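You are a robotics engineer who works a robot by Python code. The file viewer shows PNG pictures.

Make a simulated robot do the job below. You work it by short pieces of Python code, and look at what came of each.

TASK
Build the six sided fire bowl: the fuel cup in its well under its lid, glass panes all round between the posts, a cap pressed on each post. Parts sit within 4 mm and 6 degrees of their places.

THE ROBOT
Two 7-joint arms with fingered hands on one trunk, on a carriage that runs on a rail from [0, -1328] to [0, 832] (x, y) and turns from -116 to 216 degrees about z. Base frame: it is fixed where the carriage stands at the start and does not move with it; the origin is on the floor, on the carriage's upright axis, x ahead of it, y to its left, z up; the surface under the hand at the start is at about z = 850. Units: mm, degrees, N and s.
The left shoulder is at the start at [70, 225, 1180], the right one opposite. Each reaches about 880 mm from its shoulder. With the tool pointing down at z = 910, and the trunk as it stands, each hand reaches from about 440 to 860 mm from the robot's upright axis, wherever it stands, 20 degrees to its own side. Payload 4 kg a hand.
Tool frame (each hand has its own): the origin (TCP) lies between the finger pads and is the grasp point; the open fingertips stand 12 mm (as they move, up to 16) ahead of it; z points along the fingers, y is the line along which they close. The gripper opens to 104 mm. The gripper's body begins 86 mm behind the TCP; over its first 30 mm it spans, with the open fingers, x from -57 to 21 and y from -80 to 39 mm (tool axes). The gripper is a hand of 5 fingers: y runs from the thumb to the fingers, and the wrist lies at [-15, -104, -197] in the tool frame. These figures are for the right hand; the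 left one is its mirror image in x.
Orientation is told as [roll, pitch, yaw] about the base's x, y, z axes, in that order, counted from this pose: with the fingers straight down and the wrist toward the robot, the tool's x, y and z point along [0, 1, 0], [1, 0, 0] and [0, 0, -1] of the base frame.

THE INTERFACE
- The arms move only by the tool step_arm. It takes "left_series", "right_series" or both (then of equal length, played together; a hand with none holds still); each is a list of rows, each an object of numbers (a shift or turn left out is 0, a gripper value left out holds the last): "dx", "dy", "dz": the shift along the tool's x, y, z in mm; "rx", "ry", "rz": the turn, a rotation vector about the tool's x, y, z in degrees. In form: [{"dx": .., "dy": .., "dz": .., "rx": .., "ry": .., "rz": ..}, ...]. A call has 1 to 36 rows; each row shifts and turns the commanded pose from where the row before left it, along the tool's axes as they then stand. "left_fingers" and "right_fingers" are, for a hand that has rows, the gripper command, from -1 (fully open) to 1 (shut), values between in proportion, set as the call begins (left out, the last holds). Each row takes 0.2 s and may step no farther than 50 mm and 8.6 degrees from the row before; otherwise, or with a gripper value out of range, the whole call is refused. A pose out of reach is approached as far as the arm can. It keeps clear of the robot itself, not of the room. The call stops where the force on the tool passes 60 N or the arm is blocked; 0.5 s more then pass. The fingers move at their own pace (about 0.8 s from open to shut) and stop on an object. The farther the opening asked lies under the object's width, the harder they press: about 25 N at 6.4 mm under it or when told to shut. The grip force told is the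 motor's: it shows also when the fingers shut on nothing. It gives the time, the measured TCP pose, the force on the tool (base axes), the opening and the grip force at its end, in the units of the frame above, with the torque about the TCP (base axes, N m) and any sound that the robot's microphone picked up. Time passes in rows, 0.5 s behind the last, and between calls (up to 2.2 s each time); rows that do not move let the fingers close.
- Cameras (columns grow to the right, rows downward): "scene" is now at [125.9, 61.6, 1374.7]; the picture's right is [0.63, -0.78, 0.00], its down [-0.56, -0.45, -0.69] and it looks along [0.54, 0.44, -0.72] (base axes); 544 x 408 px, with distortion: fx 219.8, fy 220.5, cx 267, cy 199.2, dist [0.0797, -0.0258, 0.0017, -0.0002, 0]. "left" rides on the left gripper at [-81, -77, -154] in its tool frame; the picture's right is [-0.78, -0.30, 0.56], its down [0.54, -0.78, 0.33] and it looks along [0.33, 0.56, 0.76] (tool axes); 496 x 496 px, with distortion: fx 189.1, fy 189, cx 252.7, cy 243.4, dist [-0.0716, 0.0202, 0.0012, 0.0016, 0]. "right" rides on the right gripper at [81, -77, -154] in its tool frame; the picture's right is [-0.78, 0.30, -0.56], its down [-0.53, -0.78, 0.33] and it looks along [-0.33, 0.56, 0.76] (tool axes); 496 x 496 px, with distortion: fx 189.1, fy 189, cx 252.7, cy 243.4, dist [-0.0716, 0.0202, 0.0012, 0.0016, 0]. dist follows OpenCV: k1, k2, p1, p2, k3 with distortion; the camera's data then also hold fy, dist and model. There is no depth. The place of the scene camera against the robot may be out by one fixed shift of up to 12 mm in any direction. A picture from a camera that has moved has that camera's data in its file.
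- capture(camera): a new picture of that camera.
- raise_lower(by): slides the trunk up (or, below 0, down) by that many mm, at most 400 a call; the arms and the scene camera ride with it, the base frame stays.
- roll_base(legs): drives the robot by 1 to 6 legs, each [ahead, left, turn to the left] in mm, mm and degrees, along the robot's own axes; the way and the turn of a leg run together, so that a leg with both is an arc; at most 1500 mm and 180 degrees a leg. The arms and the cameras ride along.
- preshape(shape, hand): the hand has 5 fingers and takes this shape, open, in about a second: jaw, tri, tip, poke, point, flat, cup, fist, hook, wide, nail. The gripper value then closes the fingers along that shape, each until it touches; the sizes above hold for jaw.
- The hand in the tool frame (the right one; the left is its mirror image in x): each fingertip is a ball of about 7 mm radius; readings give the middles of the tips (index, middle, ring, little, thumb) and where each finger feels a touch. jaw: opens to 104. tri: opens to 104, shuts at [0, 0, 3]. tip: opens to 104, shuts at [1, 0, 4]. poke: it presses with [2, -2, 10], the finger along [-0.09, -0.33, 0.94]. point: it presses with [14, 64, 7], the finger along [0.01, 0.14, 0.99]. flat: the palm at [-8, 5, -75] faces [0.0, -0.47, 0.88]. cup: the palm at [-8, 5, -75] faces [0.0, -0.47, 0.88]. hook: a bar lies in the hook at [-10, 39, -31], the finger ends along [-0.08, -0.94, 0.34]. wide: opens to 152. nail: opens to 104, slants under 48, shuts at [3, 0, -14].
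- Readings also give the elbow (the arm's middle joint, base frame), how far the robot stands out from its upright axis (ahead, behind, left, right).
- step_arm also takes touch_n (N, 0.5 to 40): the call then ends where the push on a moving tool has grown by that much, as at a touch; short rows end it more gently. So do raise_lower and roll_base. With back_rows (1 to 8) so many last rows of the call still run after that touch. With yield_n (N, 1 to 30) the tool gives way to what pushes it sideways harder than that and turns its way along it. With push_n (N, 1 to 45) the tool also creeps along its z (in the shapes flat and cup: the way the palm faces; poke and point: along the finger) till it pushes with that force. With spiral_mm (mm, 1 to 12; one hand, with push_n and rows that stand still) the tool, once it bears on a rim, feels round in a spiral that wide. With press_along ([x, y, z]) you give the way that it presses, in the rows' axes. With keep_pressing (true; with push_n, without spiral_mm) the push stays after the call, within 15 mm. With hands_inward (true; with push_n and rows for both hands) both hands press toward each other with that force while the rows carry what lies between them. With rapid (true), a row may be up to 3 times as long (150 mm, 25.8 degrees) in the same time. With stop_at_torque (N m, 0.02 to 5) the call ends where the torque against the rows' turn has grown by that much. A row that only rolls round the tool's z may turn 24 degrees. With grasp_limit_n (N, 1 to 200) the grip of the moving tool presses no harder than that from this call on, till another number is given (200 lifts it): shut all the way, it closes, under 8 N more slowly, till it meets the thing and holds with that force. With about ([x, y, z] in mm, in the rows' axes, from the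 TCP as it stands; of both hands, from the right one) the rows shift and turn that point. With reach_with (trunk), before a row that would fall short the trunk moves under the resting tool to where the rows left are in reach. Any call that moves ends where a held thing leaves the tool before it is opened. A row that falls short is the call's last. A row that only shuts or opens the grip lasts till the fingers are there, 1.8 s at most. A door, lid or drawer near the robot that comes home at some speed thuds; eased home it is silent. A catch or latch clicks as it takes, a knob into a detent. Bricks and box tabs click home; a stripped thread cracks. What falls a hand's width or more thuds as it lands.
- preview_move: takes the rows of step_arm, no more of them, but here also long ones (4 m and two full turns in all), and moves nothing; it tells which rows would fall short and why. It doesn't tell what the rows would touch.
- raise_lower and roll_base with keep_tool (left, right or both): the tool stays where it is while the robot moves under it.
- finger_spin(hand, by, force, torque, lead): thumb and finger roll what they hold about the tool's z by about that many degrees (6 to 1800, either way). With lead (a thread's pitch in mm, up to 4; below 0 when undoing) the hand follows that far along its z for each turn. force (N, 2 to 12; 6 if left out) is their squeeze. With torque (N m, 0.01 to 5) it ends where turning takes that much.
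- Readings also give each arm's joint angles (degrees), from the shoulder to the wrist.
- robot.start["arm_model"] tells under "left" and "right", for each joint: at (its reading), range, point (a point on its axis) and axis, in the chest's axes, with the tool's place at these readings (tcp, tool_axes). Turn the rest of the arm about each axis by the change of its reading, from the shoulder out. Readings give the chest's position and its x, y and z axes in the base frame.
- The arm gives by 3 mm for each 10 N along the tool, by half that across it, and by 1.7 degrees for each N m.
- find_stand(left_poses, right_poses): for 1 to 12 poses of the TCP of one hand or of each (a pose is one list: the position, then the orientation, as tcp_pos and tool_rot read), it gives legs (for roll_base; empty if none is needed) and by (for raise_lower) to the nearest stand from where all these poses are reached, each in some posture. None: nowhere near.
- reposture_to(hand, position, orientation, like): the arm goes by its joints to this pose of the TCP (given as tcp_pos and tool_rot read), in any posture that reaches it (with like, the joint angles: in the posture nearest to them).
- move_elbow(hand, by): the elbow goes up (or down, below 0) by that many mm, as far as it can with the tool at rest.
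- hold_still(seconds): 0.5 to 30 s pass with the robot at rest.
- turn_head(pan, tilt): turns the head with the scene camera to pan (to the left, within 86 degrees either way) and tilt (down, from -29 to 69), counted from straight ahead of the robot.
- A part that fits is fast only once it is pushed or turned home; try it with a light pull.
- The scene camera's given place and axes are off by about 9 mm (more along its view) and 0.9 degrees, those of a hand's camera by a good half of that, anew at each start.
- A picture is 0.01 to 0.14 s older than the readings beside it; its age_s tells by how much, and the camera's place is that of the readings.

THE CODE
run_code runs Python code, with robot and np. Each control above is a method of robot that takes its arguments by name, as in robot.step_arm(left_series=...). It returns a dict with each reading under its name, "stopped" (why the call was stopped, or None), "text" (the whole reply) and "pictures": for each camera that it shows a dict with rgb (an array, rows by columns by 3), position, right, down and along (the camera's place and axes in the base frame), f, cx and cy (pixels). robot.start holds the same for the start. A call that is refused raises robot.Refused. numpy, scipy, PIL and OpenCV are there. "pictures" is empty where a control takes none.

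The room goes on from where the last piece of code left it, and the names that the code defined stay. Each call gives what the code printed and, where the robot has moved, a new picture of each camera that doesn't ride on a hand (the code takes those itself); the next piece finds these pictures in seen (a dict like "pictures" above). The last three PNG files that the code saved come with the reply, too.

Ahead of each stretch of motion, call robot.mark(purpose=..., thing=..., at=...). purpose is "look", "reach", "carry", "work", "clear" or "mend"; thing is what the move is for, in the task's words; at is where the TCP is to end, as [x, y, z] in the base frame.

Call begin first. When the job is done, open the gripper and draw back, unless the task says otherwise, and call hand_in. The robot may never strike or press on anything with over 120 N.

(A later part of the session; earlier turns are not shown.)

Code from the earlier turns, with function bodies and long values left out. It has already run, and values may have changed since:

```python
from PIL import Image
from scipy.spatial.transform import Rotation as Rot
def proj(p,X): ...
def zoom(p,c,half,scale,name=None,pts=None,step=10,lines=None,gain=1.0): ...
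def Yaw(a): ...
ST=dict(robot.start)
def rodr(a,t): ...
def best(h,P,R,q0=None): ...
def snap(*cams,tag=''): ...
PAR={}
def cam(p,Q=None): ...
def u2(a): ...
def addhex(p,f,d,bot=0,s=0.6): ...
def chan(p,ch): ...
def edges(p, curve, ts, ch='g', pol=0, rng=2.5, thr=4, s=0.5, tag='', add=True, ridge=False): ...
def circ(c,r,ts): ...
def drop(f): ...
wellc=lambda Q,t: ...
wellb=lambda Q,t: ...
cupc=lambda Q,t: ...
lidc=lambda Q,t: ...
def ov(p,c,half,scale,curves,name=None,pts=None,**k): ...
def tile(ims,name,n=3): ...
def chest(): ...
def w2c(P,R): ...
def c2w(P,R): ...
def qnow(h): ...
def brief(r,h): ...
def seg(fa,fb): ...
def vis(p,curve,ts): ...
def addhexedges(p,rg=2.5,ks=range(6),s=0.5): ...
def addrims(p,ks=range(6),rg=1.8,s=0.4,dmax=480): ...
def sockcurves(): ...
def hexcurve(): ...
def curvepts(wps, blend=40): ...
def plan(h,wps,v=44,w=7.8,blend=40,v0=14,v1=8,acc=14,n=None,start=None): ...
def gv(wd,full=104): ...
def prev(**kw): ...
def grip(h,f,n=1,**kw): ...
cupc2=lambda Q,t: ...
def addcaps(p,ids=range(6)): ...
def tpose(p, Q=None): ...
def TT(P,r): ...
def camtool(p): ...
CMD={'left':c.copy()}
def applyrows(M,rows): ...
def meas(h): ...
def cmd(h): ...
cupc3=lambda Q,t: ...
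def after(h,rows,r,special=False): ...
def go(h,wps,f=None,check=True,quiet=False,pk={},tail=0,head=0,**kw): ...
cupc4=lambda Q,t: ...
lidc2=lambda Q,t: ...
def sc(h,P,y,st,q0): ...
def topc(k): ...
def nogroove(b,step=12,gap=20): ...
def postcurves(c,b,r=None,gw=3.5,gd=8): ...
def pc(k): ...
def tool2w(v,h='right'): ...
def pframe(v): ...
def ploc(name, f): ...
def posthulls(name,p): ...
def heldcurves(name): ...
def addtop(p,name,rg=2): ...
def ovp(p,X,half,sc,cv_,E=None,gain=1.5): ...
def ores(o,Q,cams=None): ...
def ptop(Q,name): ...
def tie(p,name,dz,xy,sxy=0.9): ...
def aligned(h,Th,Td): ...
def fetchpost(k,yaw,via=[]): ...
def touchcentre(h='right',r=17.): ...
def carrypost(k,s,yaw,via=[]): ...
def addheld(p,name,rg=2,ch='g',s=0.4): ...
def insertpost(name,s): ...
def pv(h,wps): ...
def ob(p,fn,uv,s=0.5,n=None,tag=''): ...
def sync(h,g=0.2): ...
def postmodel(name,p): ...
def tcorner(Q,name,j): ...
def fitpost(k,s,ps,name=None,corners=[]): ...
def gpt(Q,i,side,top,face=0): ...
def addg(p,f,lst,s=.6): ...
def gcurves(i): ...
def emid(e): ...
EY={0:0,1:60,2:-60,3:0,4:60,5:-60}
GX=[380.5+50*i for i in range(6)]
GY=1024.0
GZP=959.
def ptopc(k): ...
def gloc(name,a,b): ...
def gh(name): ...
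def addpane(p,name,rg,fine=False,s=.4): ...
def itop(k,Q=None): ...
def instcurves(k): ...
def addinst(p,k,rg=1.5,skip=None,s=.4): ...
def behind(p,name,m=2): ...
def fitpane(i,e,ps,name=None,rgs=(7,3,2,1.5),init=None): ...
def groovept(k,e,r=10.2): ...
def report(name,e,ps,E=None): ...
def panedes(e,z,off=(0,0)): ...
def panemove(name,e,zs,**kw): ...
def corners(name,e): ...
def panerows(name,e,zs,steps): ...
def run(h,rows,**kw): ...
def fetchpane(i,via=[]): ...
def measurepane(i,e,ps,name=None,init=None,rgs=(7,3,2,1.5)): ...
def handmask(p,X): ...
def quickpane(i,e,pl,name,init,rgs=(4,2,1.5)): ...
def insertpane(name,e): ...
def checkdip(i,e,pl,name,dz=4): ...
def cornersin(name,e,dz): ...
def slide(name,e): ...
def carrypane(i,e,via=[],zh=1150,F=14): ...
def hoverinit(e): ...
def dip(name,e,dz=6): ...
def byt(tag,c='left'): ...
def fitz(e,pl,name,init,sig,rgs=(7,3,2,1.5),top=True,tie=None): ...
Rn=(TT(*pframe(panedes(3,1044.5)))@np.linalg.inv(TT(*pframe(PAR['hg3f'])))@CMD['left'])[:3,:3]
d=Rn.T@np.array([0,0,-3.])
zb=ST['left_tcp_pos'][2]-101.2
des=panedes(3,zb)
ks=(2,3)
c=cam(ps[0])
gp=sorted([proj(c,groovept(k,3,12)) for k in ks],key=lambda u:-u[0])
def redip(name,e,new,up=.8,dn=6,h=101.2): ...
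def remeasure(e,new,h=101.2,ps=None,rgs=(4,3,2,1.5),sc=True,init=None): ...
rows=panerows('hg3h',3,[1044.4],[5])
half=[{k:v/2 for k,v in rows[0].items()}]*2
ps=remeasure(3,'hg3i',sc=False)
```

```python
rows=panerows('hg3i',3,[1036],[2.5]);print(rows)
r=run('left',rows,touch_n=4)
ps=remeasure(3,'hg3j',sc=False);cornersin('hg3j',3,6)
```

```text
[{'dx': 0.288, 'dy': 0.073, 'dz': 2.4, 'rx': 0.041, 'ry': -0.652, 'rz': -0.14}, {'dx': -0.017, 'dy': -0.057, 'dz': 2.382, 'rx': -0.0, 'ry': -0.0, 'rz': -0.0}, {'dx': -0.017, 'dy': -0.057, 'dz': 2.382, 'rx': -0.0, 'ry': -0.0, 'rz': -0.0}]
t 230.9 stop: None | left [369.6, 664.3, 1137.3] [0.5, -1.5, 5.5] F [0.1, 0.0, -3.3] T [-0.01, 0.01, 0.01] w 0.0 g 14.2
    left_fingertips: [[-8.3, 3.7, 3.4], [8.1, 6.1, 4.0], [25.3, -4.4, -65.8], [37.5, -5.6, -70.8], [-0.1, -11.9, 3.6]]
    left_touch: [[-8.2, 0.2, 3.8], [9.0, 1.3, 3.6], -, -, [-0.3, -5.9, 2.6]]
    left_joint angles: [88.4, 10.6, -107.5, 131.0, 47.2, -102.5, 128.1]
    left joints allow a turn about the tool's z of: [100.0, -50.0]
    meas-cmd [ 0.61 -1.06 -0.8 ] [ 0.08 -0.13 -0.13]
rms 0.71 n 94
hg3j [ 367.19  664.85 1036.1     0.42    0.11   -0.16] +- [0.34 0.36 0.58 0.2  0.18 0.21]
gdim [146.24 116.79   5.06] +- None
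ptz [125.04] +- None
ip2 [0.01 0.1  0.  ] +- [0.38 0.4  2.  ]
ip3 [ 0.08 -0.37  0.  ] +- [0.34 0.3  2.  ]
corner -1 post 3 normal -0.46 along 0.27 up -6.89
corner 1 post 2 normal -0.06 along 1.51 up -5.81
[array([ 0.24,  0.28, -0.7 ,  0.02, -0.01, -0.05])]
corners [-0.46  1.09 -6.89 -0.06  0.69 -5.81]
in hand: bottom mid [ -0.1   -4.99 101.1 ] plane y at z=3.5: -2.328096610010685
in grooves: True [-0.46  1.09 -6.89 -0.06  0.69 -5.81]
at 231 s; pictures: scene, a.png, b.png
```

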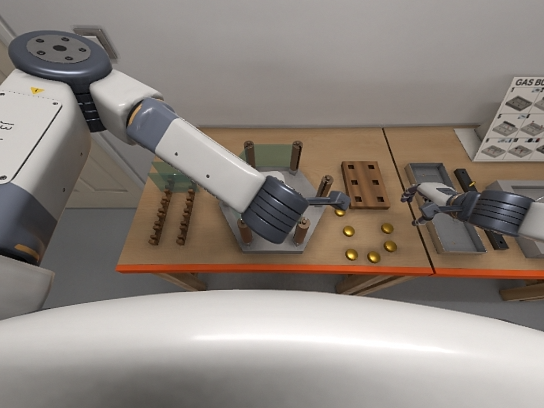

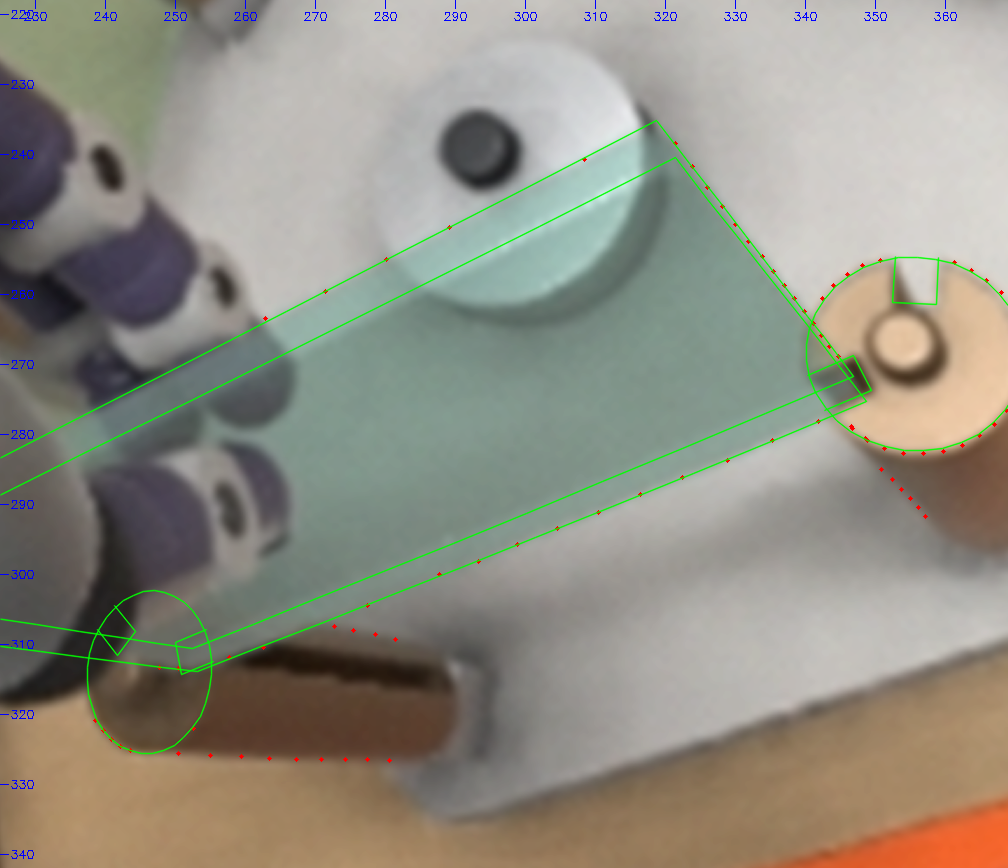

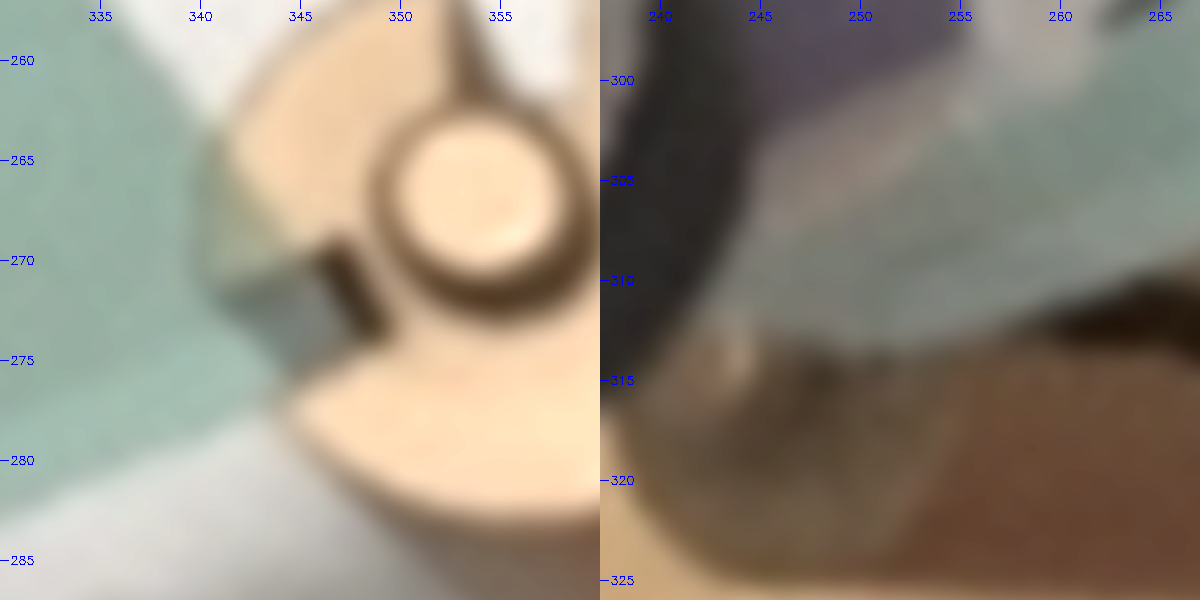

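```python
rows=panerows('hg3j',3,[917],[5]);t=prev(left_series=rows);print('every row is in reach' in t)
if 'every row is in reach' in t: zb=slide('hg3j',3)
```

```text
True
t 236.3 stop: stopped in row 24 (left hand): the force on the tool changed by as much as was asked; the commanded pose now lies on the row's line, as far along as the tool got | left [369.1, 664.8, 1025.5] [0.2, -1.4, 5.6] F [0.1, 0.3, -2.5] T [0.01, -0.01, -0.02] w 0.0 g 14.1
    left_fingertips: [[-8.3, 3.7, 3.4], [9.1, 5.4, 3.7], [25.3, -4.4, -65.8], [37.5, -5.6, -70.8], [-0.6, -10.0, 3.0]]
    left_touch: [[-7.7, -0.5, 4.2], [8.9, 1.5, 2.9], -, -, [0.1, -5.1, 3.9]]
    left_joint angles: [77.6, 8.7, -120.7, 121.3, 31.4, -95.2, 131.4]
    left joints allow a turn about the tool's z of: [240.0, -50.0]
    stopped in row 24 (left hand): the force on the tool changed by as much as was asked; the commanded pose now lies on the row's line, as far along as the tool got
    meas-cmd [ 0.06 -0.49  0.05] [ 0.19  0.04 -0.2 ]
pane bottom at 923.4510818665074
at 236 s; pictures: scene, c.png
```

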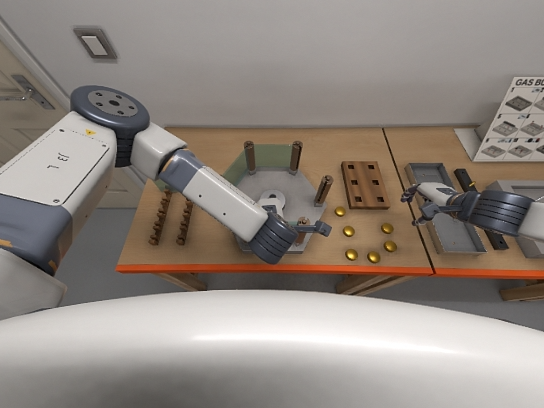

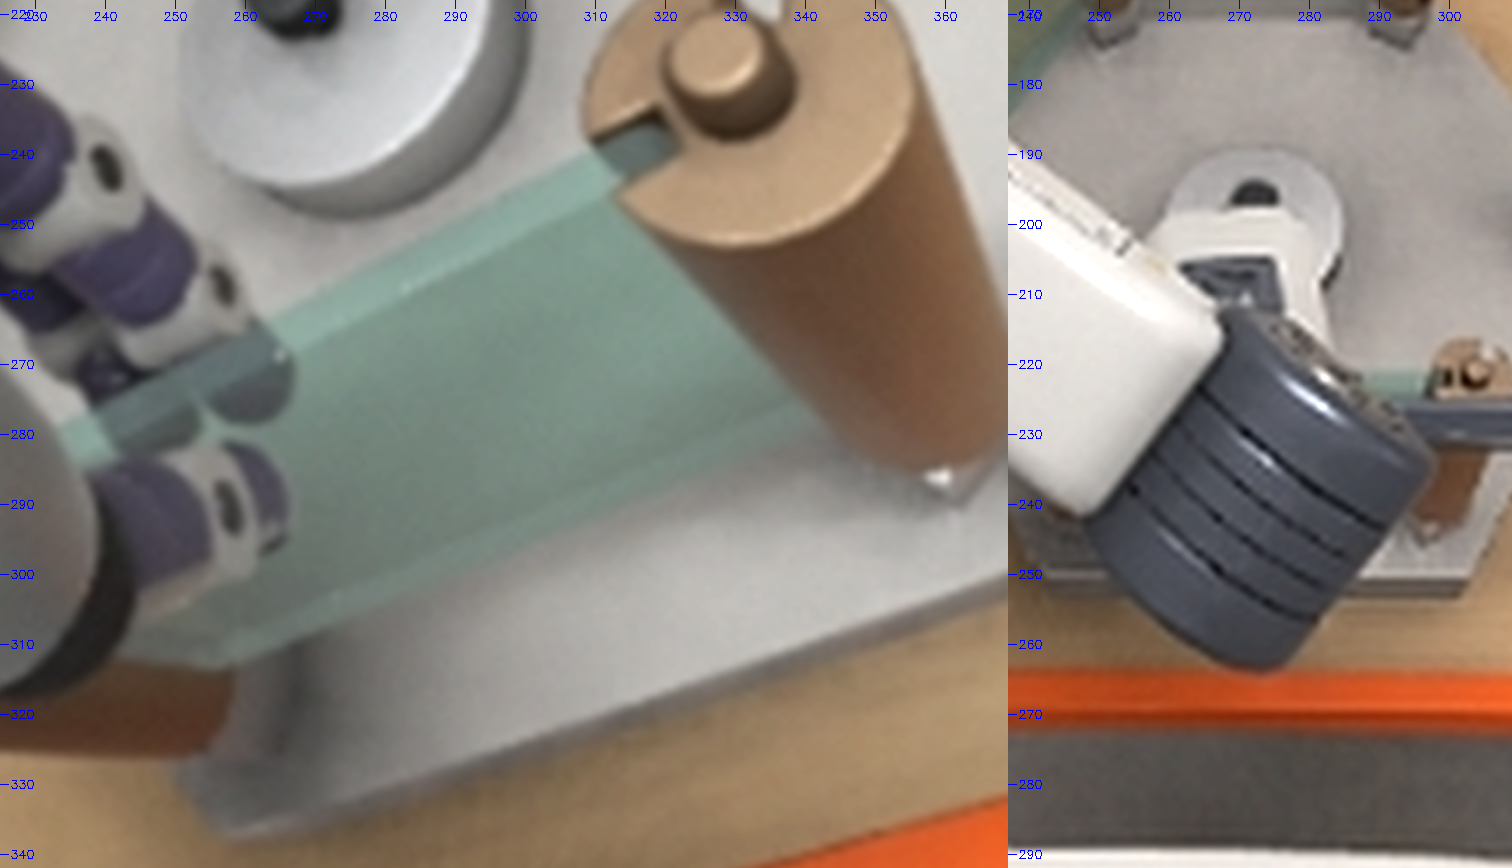

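```python
print(ST['left_joint angles'])
for e,ys in[(4,(60,-120)),(5,(-60,120))]:
    m=emid(e)
    for y in ys:
        for z in(1185,1145,1026):
            print(e,y,z,best('left',*w2c([m[0],m[1],z],Yaw(y)),np.array(ST['left_joint angles'])))
print([(j['range']) for j in robot.start['arm_model']['left']['joints']] if 'joints' in robot.start['arm_model']['left'] else robot.start['arm_model']['left'].keys())
```

```text
[77.6, 8.7, -120.7, 121.3, 31.4, -95.2, 131.4]
4 60 1185 (np.float64(3.7566335448393744), array([  98.93,  -19.24, -105.12,   78.34,   87.05, -108.07,  155.06]), array([386.27, 100.12,  19.65]))
4 60 1145 (np.float64(4.130688188150668), array([  90.07,  -18.87, -104.02,   77.03,   78.24, -110.25,  155.23]), array([386.15, 101.47, -28.15]))
4 60 1026 (np.float64(3.719693706325593), array([  69.44,  -19.28, -104.67,   67.5 ,   57.1 , -108.74,  151.08]), array([ 356.39,   98.73, -134.32]))
4 -120 1185 (np.float64(31.541356216581015), array([ 90.76,   8.54, -97.63,  84.98, -59.38,  57.37, 126.47]), array([408.7 , 252.13,  23.54]))
4 -120 1145 (np.float64(31.426154406882652), array([ 84.04,   8.43, -95.72,  83.7 , -65.88,  57.77, 126.21]), array([409.18, 252.03, -15.3 ]))
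4 -120 1026 (np.float64(29.223412727317243), array([ 67.42,   6.22, -92.87,  74.6 , -78.16,  57.26, 119.03]), array([ 391.28,  240.02, -112.07]))
5 -60 1185 (np.float64(32.009645863827025), array([ 85.19,   9.01, -89.85,  77.72,  78.31, -51.98,  11.97]), array([409.01, 257.41,  -5.26]))
5 -60 1145 (np.float64(31.58472281835774), array([ 82.39,   8.58, -92.75,  76.4 ,  76.33, -48.04,  12.02]), array([408.6 , 253.76, -23.05]))
5 -60 1026 (np.float64(-0.892492085643255), array([  97.7 ,  -11.67, -147.89,   66.84,  -24.72,    6.41,  153.69]), array([399.2 , 142.73,  29.41]))
5 120 1185 (-99, array([  72.09,  -59.15, -135.75,  -49.39,  102.32, -130.33,  129.87]), None)
5 120 1145 (-99, array([ 108.05,  -16.92, -118.14,   62.13,  130.65, -102.94,  189.58]), None)
5 120 1026 (-99, array([  91.85,    9.74,  -97.16,  104.41,   99.64, -107.65,  215.93]), None)
dict_keys(['at', 'range', 'point', 'axis', 'slides', 'tcp', 'tool_axes'])
at 236 s; pictures: none, as the robot has not moved
```

```python
print(robot.start['arm_model']['left']['range'])
P,R=cmd('left');m=emid(4)
base=[([P[0],P[1],1110],5),([480,850,1130],0),([GX[4],GY,1090],0),([GX[4],GY,GZP],0),([GX[4],GY,1185],0)]
for y in(60,-120):
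    Rt=rodr(u2(y+90),np.radians(-2))@Yaw(y)
    for mid in([([520,780,1185],y/2)],):
        print('yaw',y);P_,R_=cmd('left');rows=[]
        for p,yy in base+mid+[([m[0],m[1],1185],Rt),([m[0],m[1],1145],Rt),([m[0],m[1],1026],Rt)]:
            Rn=Yaw(yy) if np.isscalar(yy) else yy;p=np.array(p,float)
            rows.append(dict(zip(('dx','dy','dz','rx','ry','rz'),[float(a) for a in(*(R_.T@(p-P_)),*np.degrees(Rot.from_matrix(R_.T@Rn).as_rotvec()))])));P_,R_=p,Rn
        r=robot.preview_move(left_series=rows);print(r['text'][:1500]);print([k for k in r])
```

```text
[[-66.0, 170.0], [-23.0, 147.0], [-147.0, 147.0], [2.0, 144.0], [-164.0, 164.0], [-115.0, 115.0], [-172.0, 172.0]]
yaw 60
left hand would fall short: row 9 (row 9: the arm would meet the robot's body; short by 12.0 mm and 0.0 degrees; the last pose is in reach with the trunk moved by -50.0 mm; with reach_with the robot looks for a place from which the rows are in reach)
left fingertips at the last pose, as now bent (base frame): [[448.0, 540.0, 1022.0], [434.0, 550.0, 1022.0], [414.0, 547.0, 1092.0], [403.0, 551.0, 1097.0], [434.0, 532.0, 1023.0]]
['stopped', 'text', 'left hand would fall short', 'left fingertips at the last pose, as now bent (base frame)', 'pictures']
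yaw -120
every row is in reach
left fingertips at the last pose, as now bent (base frame): [[430.0, 541.0, 1022.0], [444.0, 530.0, 1022.0], [464.0, 533.0, 1092.0], [475.0, 529.0, 1097.0], [444.0, 549.0, 1023.0]]
['stopped', 'text', 'every row is in reach', 'left fingertips at the last pose, as now bent (base frame)', 'pictures']
at 236 s; pictures: scene
```

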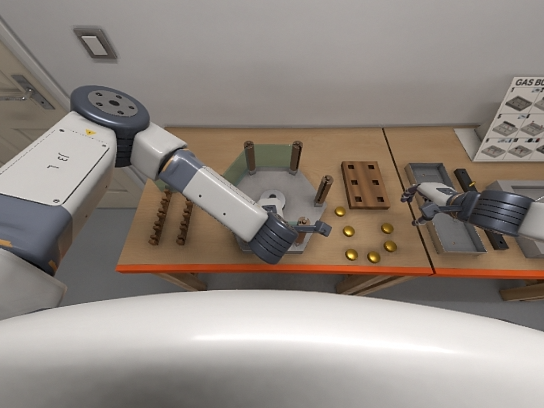

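```python
EY[4]=-120
p=fetchpane(4,via=[([480,850,1130],0)])
```

```text
t 242.3 stop: None | left [581.4, 1025.4, 958.9] [0.2, 0.2, -0.1] F [0.0, 0.6, 0.0] T [-0.04, -0.03, 0.04] w 24.4 g 0.0
    left_fingertips: [[-8.1, 19.4, 3.6], [9.1, 20.2, 4.3], [24.6, -7.1, -55.2], [36.0, -7.7, -62.8], [-0.5, -21.1, 3.0]]
    left_joint angles: [77.7, 56.1, -120.3, 88.3, 32.0, -28.3, 78.4]
    left joints allow a turn about the tool's z of: [20.0, -160.0]
    meas-cmd [ 0.9  1.4 -0.1] [ 0.2  0.2 -0.1]
at 242 s; pictures: scene, b.png
```

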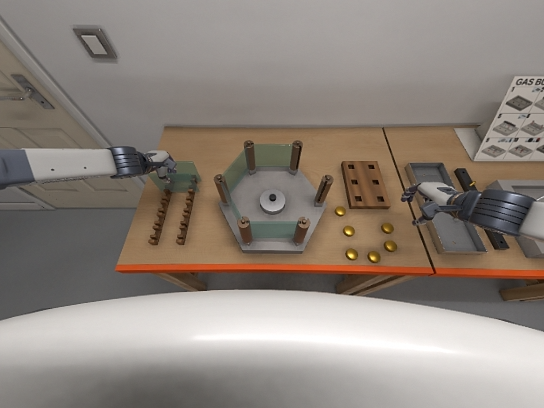

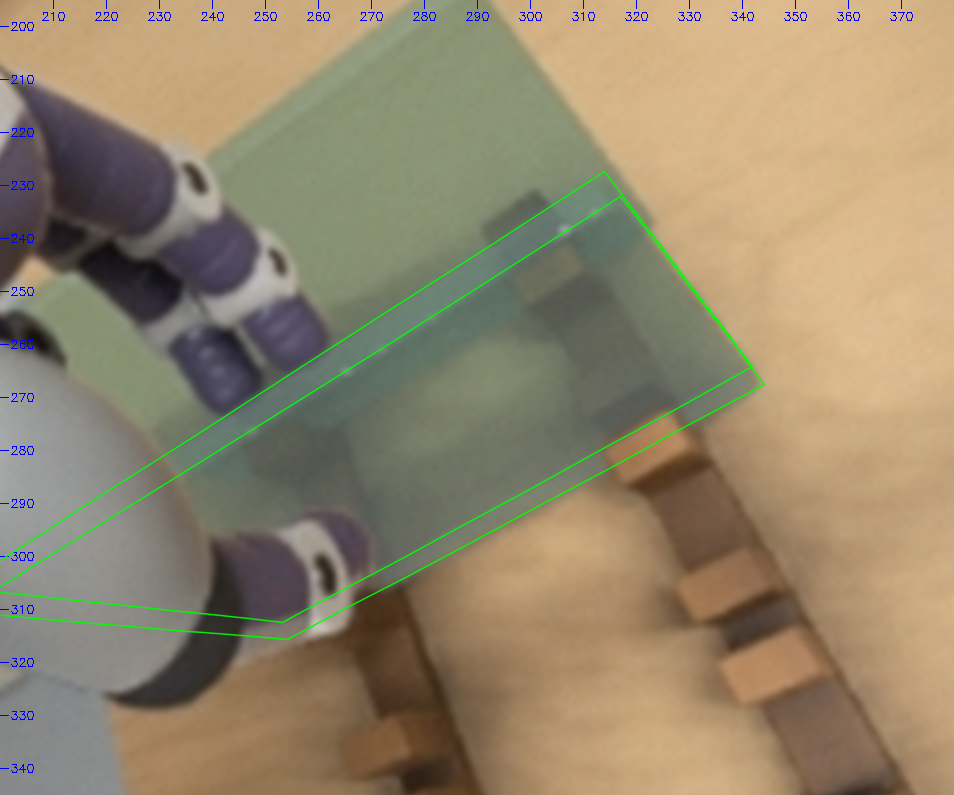

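```python
def hoverfit(e,ps,name,h=102.3,sc=True):
    remeasure(e,name,h,ps=ps,rgs=(7,4,2,1.5),sc=sc)
    st=ps[0]['st'];M=TT(st['left_tcp_pos'],st['left_tool_rot']);Pn=np.linalg.inv(M)@TT(*pframe(PAR[name]))
    y=(Pn[:3,3]+Pn[:3,2]*(3.5-Pn[2,3])/Pn[2,2])[1];ft=np.array(st['left_fingertips']);print('pinch y',y,'fingers',(ft[:2,1].mean()+ft[4,1])/2)
ps=carrypane(4,4,via=[([520,780,1185],-60)])
hoverfit(4,ps,'hg4')
```

```text
t 243.7 stop: None | left [581.5, 1025.7, 959.2] [0.2, 0.2, 0.0] F [0.2, -0.6, -0.1] T [-0.03, 0.01, 0.08] w 0.0 g 13.9
    left_mean force: [-0.06, -0.19, 0.54]
    left_fingertips: [[-9.5, 3.5, 5.3], [8.1, 5.7, 2.5], [25.3, -6.8, -57.5], [36.4, -8.0, -62.7], [0.5, -10.8, 4.3]]
    left_touch: [[-8.5, 0.1, 5.0], [8.9, 0.1, 2.8], -, -, [0.2, -6.0, 3.7]]
    left_joint angles: [77.7, 56.1, -120.2, 88.4, 32.0, -28.4, 78.4]
    left joints allow a turn about the tool's z of: [20.0, -160.0]
t 249.2 stop: None | left [437.6, 539.0, 1150.1] [0.0, -3.0, -120.1] F [-0.6, 0.1, -2.7] T [0.01, -0.01, -0.03] w 0.0 g 13.7
    left_fingertips: [[-9.3, 6.1, 5.1], [9.0, 6.5, 3.8], [26.1, -4.8, -65.8], [36.4, -6.5, -69.6], [-0.2, -9.6, 3.2]]
    left_touch: [[-9.1, 1.4, 5.2], [9.1, 3.5, 4.8], -, -, [-1.4, -3.1, 3.7]]
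    left_joint angles: [85.4, 9.3, -97.1, 83.6, 119.4, -55.7, -57.2]
    left joints allow a turn about the tool's z of: [100.0, -30.0]
    meas-cmd [-0.52 -0.24  0.09] [ 0.  -0.  -0.1]
rms 0.86 n 209
hg4 [ 435.49  542.09 1048.3     0.58    1.81 -123.34] +- [0.33 0.31 0.44 0.17 0.23 0.15]
gdim [146.24 116.79   5.06] +- None
ptz [125.04] +- None
ip3 [ 0.68 -0.05  0.  ] +- [0.29 0.3  2.  ]
ip4 [-0.09 -0.36  0.  ] +- [0.36 0.35 2.  ]
corner -1 post 3 normal -3.83 along -5.00 up 8.18
corner 1 post 4 normal 4.06 along -3.09 up 3.50
[array([-0.06,  0.89,  0.67, -0.1 ,  0.12, -0.03]), array([ 0.03, -1.3 , -0.46, -0.03, -0.05,  0.04])]
corners [-3.83 -4.18  8.18  4.06 -3.91  3.5 ]
in hand: bottom mid [ -3.37  -6.94 101.58] plane y at z=3.5: -2.5047197878385665
pinch y -2.5047197878385665 fingers -1.65
at 249 s; pictures: scene, a.png, b.png
```

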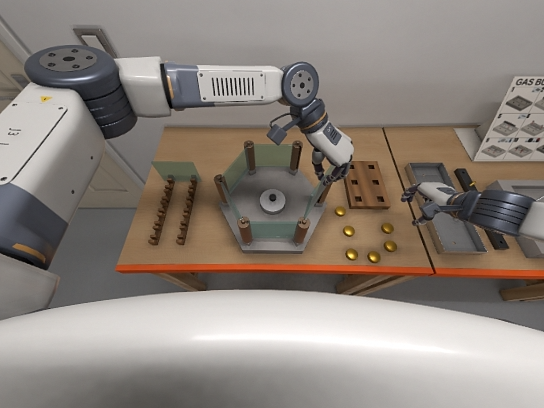

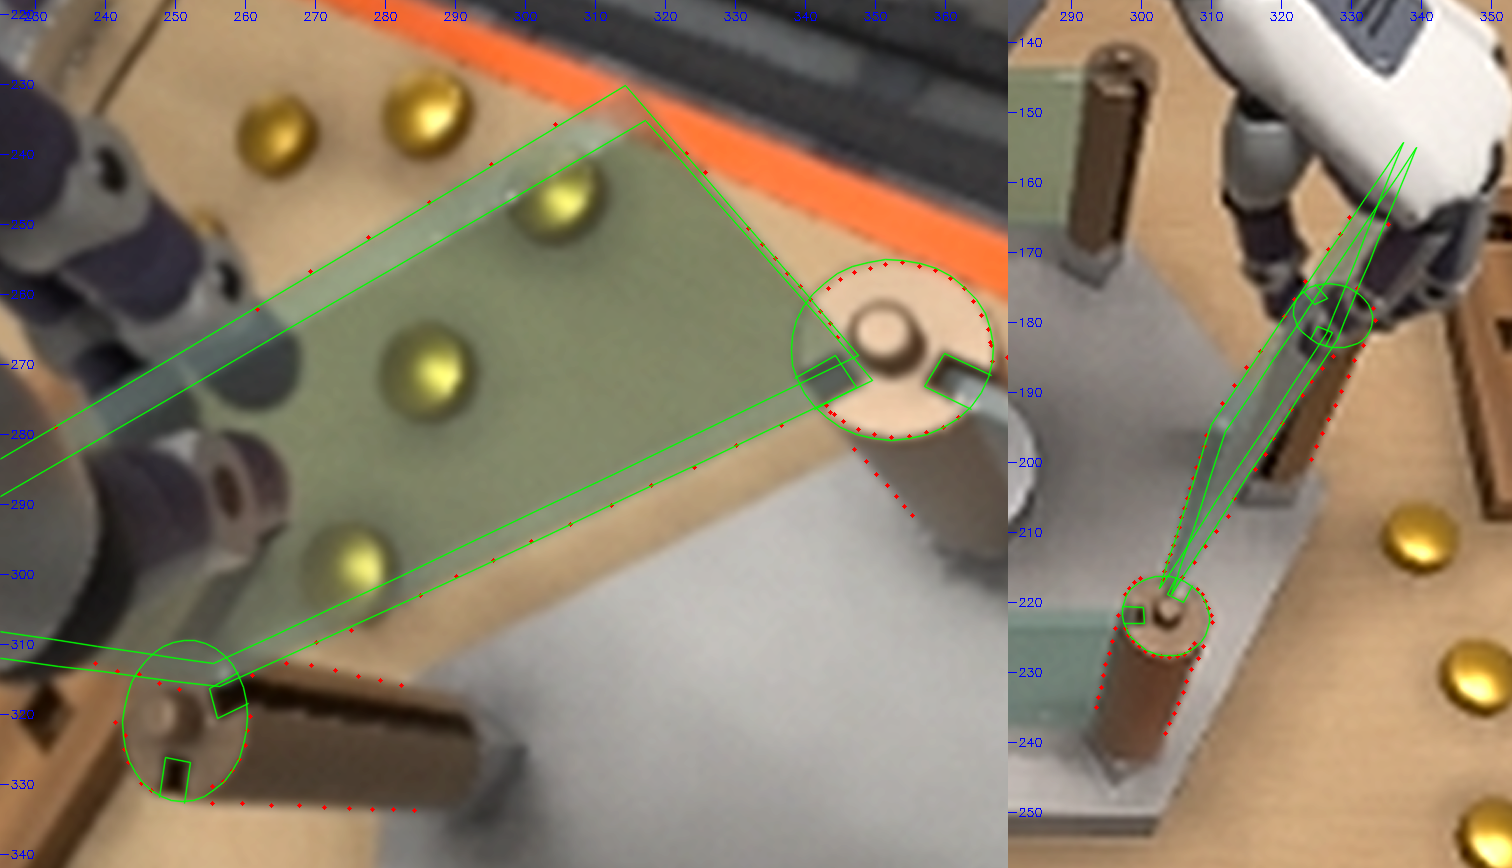

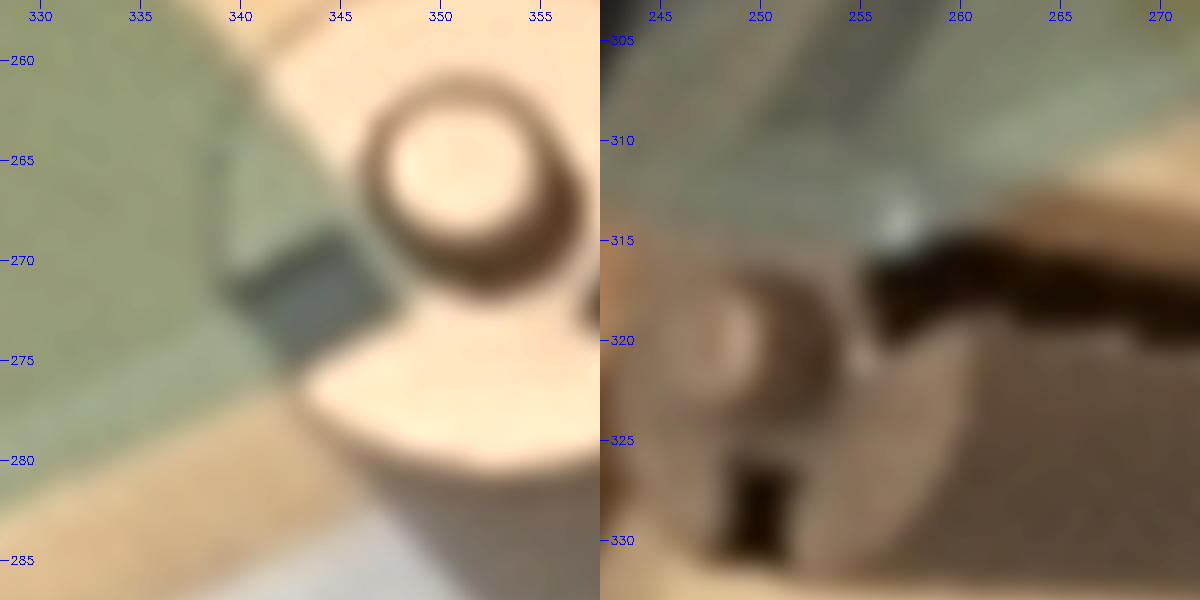

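```python
def square(name,e,new,z=1045.0,h=102.0,n=3,sc=True):
    rows=panerows(name,e,[z],[50]);k=max(1,n)
    M=CMD['left'].copy();D=TT([rows[0][a] for a in('dx','dy','dz')],Rot.from_rotvec(np.radians([rows[0][a] for a in('rx','ry','rz')])).as_matrix())
    rv=Rot.from_matrix(D[:3,:3]).as_rotvec();out=[];A=np.eye(4)
    for j in range(1,k+1):
        s=min(1,j/max(1,k-1));t=j/k   # side shift and turn first, height over all rows
        N=TT(np.array([D[0,3]*s,D[1,3]*s,D[2,3]*t]),Rot.from_rotvec(rv*s).as_matrix());E_=np.linalg.inv(A)@N;A=N
        out.append(dict(zip(('dx','dy','dz','rx','ry','rz'),[round(float(a),3) for a in(*E_[:3,3],*np.degrees(Rot.from_matrix(E_[:3,:3]).as_rotvec()))])))
    run('left',out);return remeasure(e,new,h,sc=sc)
ps=square('hg4',4,'hg4b')
```

```text
t 250.3 stop: None | left [440.4, 537.0, 1146.4] [2.0, -2.6, -117.3] F [-0.7, 0.0, -2.8] T [-0.02, -0.04, -0.03] w 0.0 g 14.3
    left_fingertips: [[-9.3, 6.1, 5.1], [9.0, 6.5, 3.8], [26.1, -4.8, -65.8], [36.4, -6.5, -69.6], [-1.0, -9.2, 2.6]]
    left_touch: [[-8.2, 1.3, 4.7], [8.9, 2.9, 3.8], -, -, [-0.9, -3.8, 4.0]]
    left_joint angles: [86.5, 10.4, -99.3, 86.8, 117.0, -50.4, -53.6]
    left joints allow a turn about the tool's z of: [110.0, -30.0]
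    meas-cmd [ 1.93 -1.26 -0.38] [-0.07 -0.12 -0.27]
rms 1.01 n 205
hg4b [ 438.73  540.   1045.      0.02    0.08 -120.53] +- [0.32 0.31 0.45 0.15 0.2  0.15]
gdim [146.24 116.79   5.06] +- None
ptz [125.04] +- None
ip3 [ 0.9  -0.14  0.  ] +- [0.29 0.3  2.  ]
ip4 [-0.07 -0.6   0.  ] +- [0.37 0.35 2.  ]
corner -1 post 3 normal -0.03 along -1.55 up 2.65
corner 1 post 4 normal 0.47 along 0.77 up 2.44
[array([-0.15,  1.61,  0.46, -0.01,  0.14, -0.02]), array([ 0.06, -1.32, -0.21, -0.02, -0.08, -0.04])]
corners [-0.03 -0.73  2.65  0.47 -0.05  2.44]
in hand: bottom mid [ -6.39  -6.5  101.05] plane y at z=3.5: -2.097070112231566
at 250 s; pictures: scene, a.png, b.png
```

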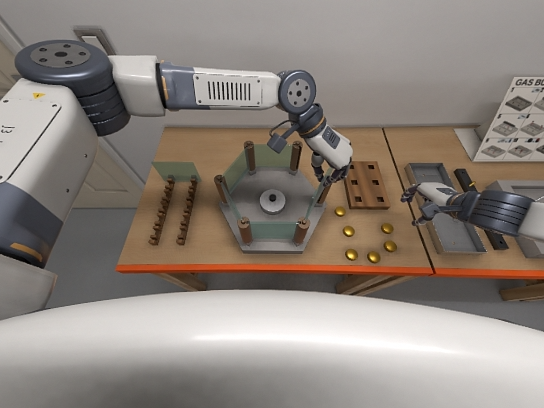

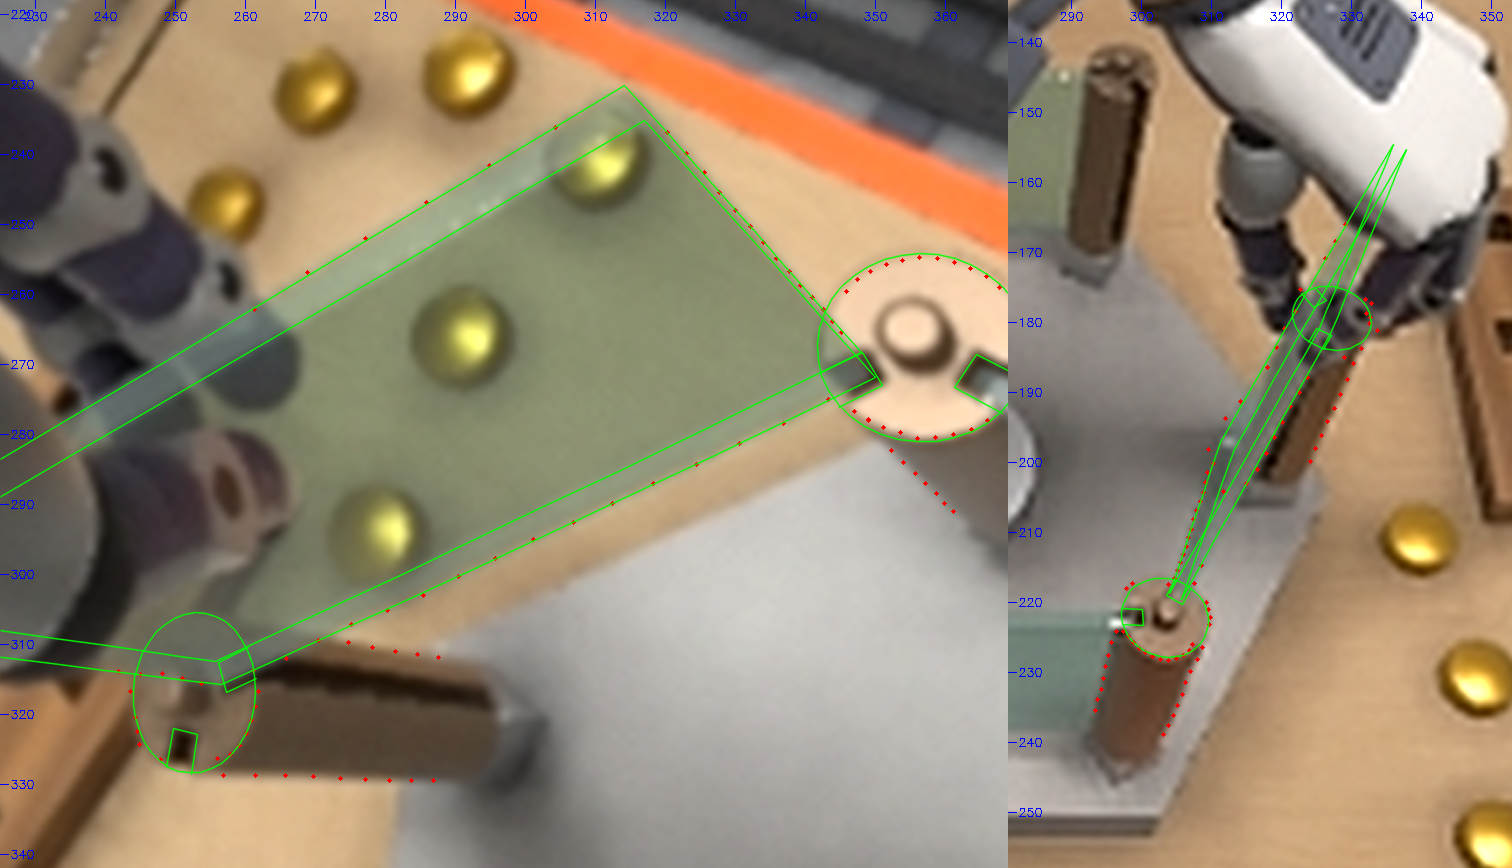

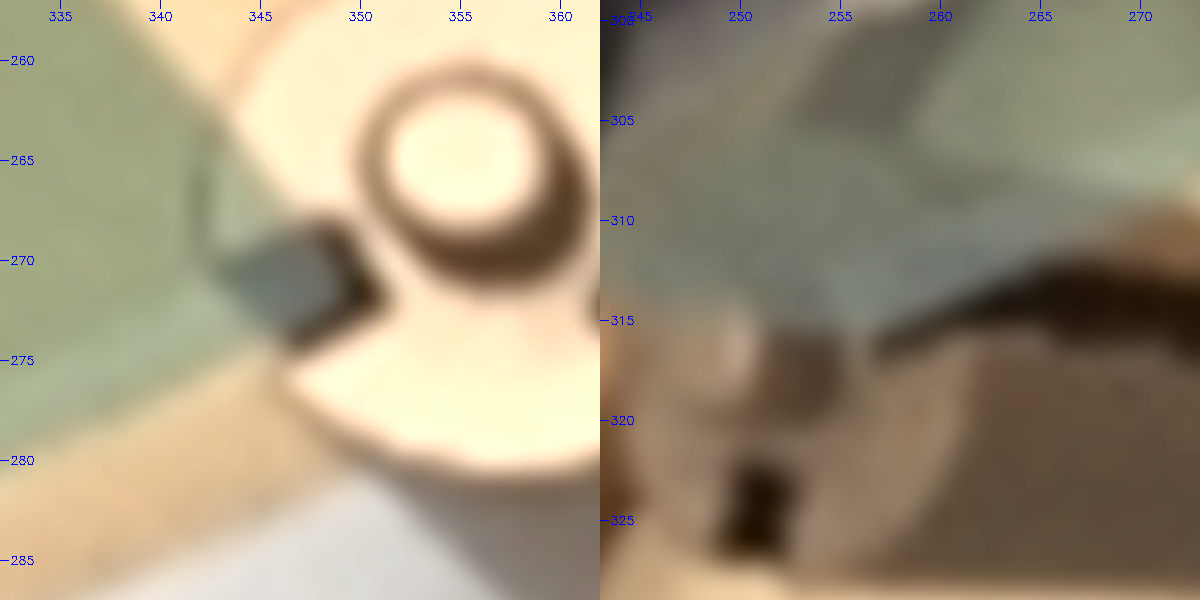

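```python
rows=panerows('hg4b',4,[1036],[3]);
r=run('left',rows,touch_n=4)
ps=remeasure(4,'hg4c',102.0);cornersin('hg4c',4,6)
```

```text
t 251.5 stop: None | left [440.2, 537.9, 1138.5] [2.1, -2.6, -116.8] F [-0.6, -0.3, -2.8] T [-0.03, 0.01, 0.01] w 0.0 g 14.1
    left_fingertips: [[-9.3, 6.1, 5.1], [9.0, 6.5, 3.8], [26.1, -4.8, -65.8], [36.4, -6.5, -69.6], [0.0, -9.1, 2.7]]
    left_touch: [[-8.6, 0.6, 5.3], [8.6, 2.9, 3.6], -, -, [-1.5, -3.8, 4.2]]
    left_joint angles: [85.6, 10.4, -99.7, 86.6, 116.2, -49.6, -53.4]
    left joints allow a turn about the tool's z of: [110.0, -30.0]
    meas-cmd [ 1.44 -0.4   0.72] [-0.09 -0.13  0.05]
rms 1.01 n 198
hg4c [ 439.52  540.42 1037.02    0.09   -0.31 -120.47] +- [0.33 0.32 0.46 0.16 0.2  0.15]
gdim [146.24 116.79   5.06] +- None
ptz [125.04] +- None
ip3 [ 0.85 -0.07  0.  ] +- [0.29 0.3  2.  ]
ip4 [ 0.11 -0.85  0.  ] +- [0.37 0.36 2.  ]
corner -1 post 3 normal -0.68 along -1.00 up -5.72
corner 1 post 4 normal -0.48 along 0.96 up -5.16
[array([-0.41,  1.02,  0.22, -0.02,  0.15, -0.06]), array([ 0.19, -1.02, -0.18, -0.06, -0.04,  0.03])]
corners [-0.67 -0.18 -5.72 -0.48  0.14 -5.16]
in hand: bottom mid [ -5.46  -6.54 101.16] plane y at z=3.5: -1.7311884166614027
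in grooves: True [-0.67 -0.18 -5.72 -0.48  0.14 -5.16]
at 252 s; pictures: scene, a.png, b.png
```

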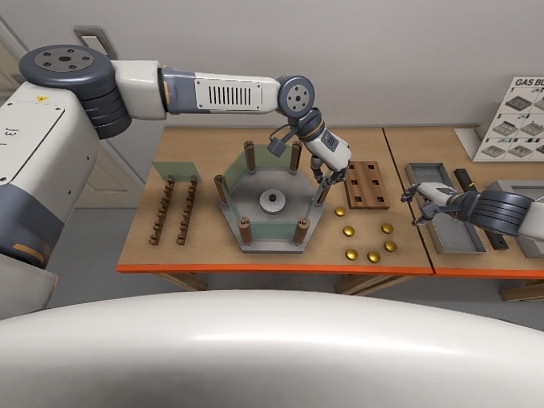

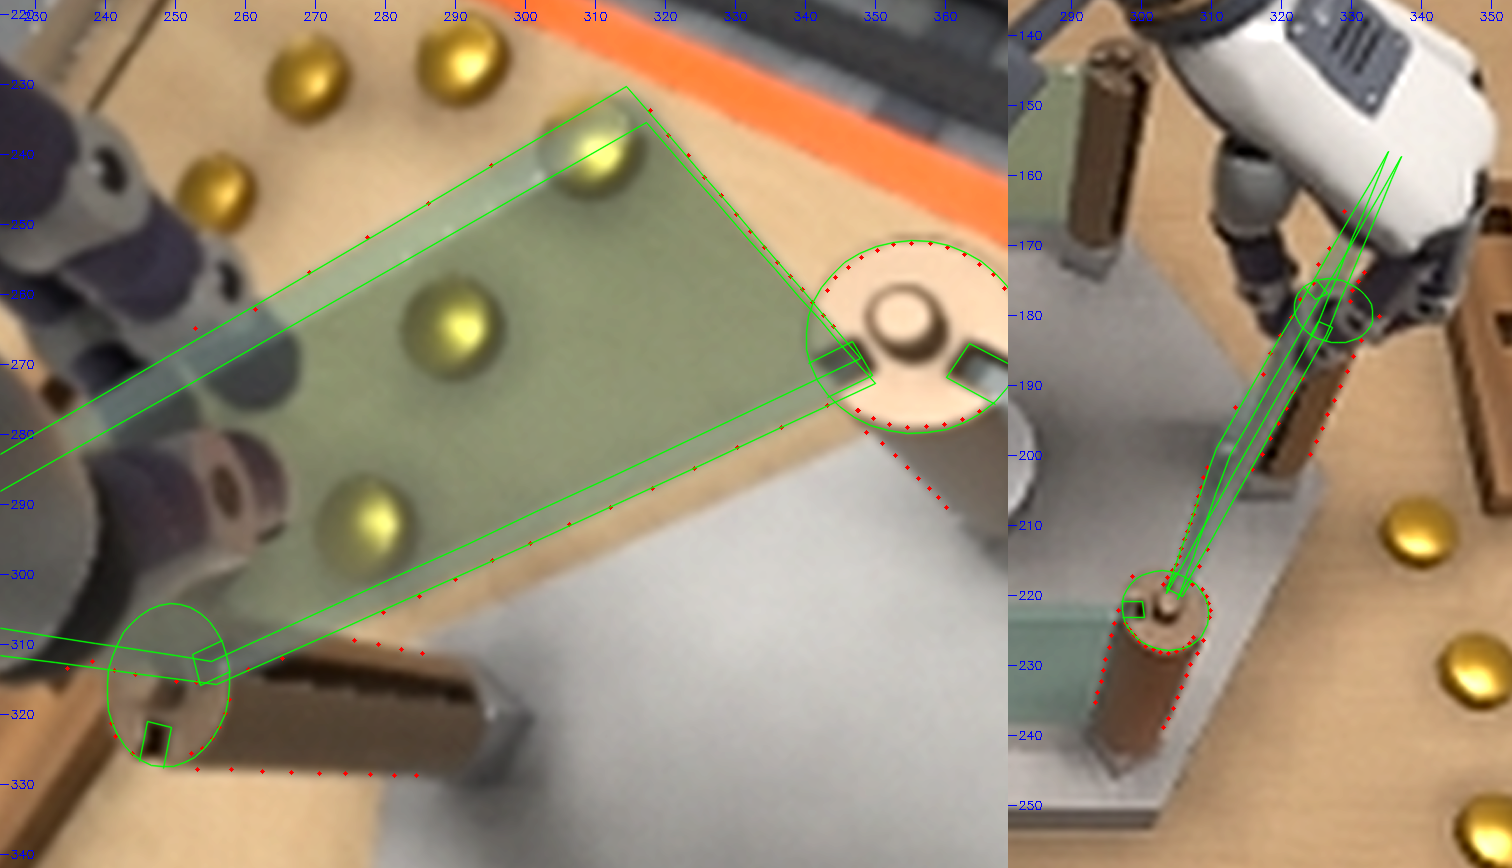

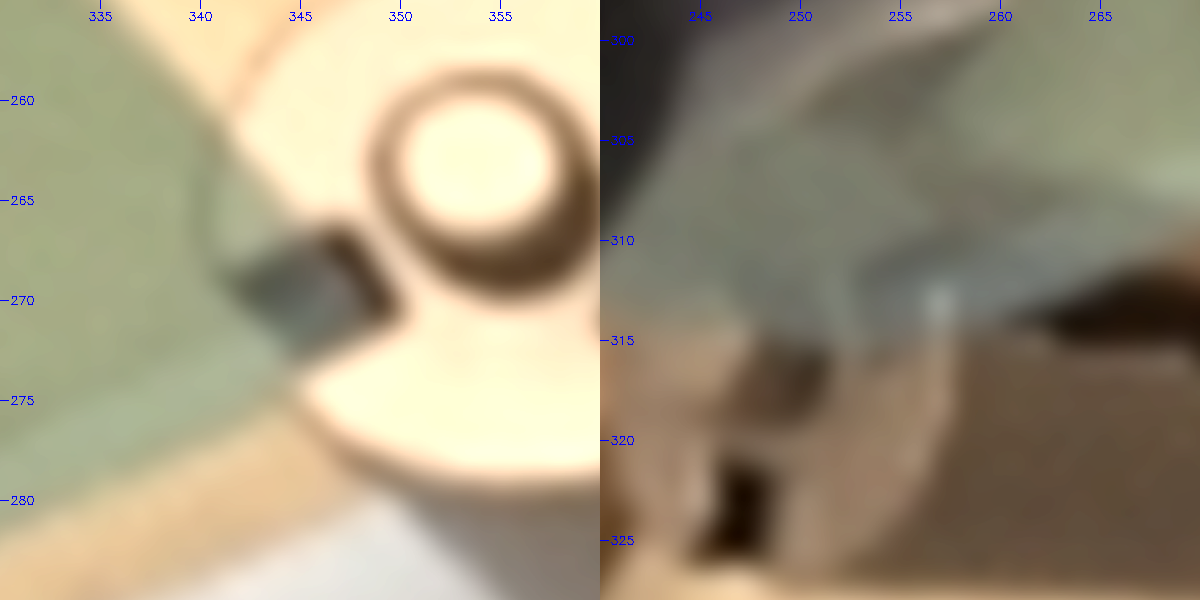

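```python
rows=panerows('hg4c',4,[917],[5]);t=prev(left_series=rows);print('every row is in reach' in t)
if 'every row is in reach' in t: zb=slide('hg4c',4)
```

```text
True
t 257.1 stop: stopped in row 25 (left hand): the force on the tool changed by as much as was asked; the commanded pose now lies on the row's line, as far along as the tool got | left [437.4, 537.1, 1025.4] [1.7, -2.9, -116.8] F [1.2, 0.5, -1.0] T [0.0, 0.01, -0.04] w 0.0 g 13.6
    left_fingertips: [[-9.3, 6.1, 5.1], [9.0, 6.5, 3.8], [26.1, -4.8, -65.8], [36.4, -6.5, -69.6], [0.0, -9.1, 2.7]]
    left_touch: [[-9.3, 0.9, 5.4], [8.7, 1.7, 3.5], -, -, [-0.4, -3.9, 3.8]]
    left_joint angles: [74.3, 7.5, -103.5, 77.7, 113.0, -45.1, -62.1]
    left joints allow a turn about the tool's z of: [80.0, -20.0]
    stopped in row 25 (left hand): the force on the tool changed by as much as was asked; the commanded pose now lies on the row's line, as far along as the tool got
    meas-cmd [-1.4  -1.08 -0.06] [-0.09  0.05 -0.05]
pane bottom at 924.6925898341428
at 257 s; pictures: scene, c.png
```

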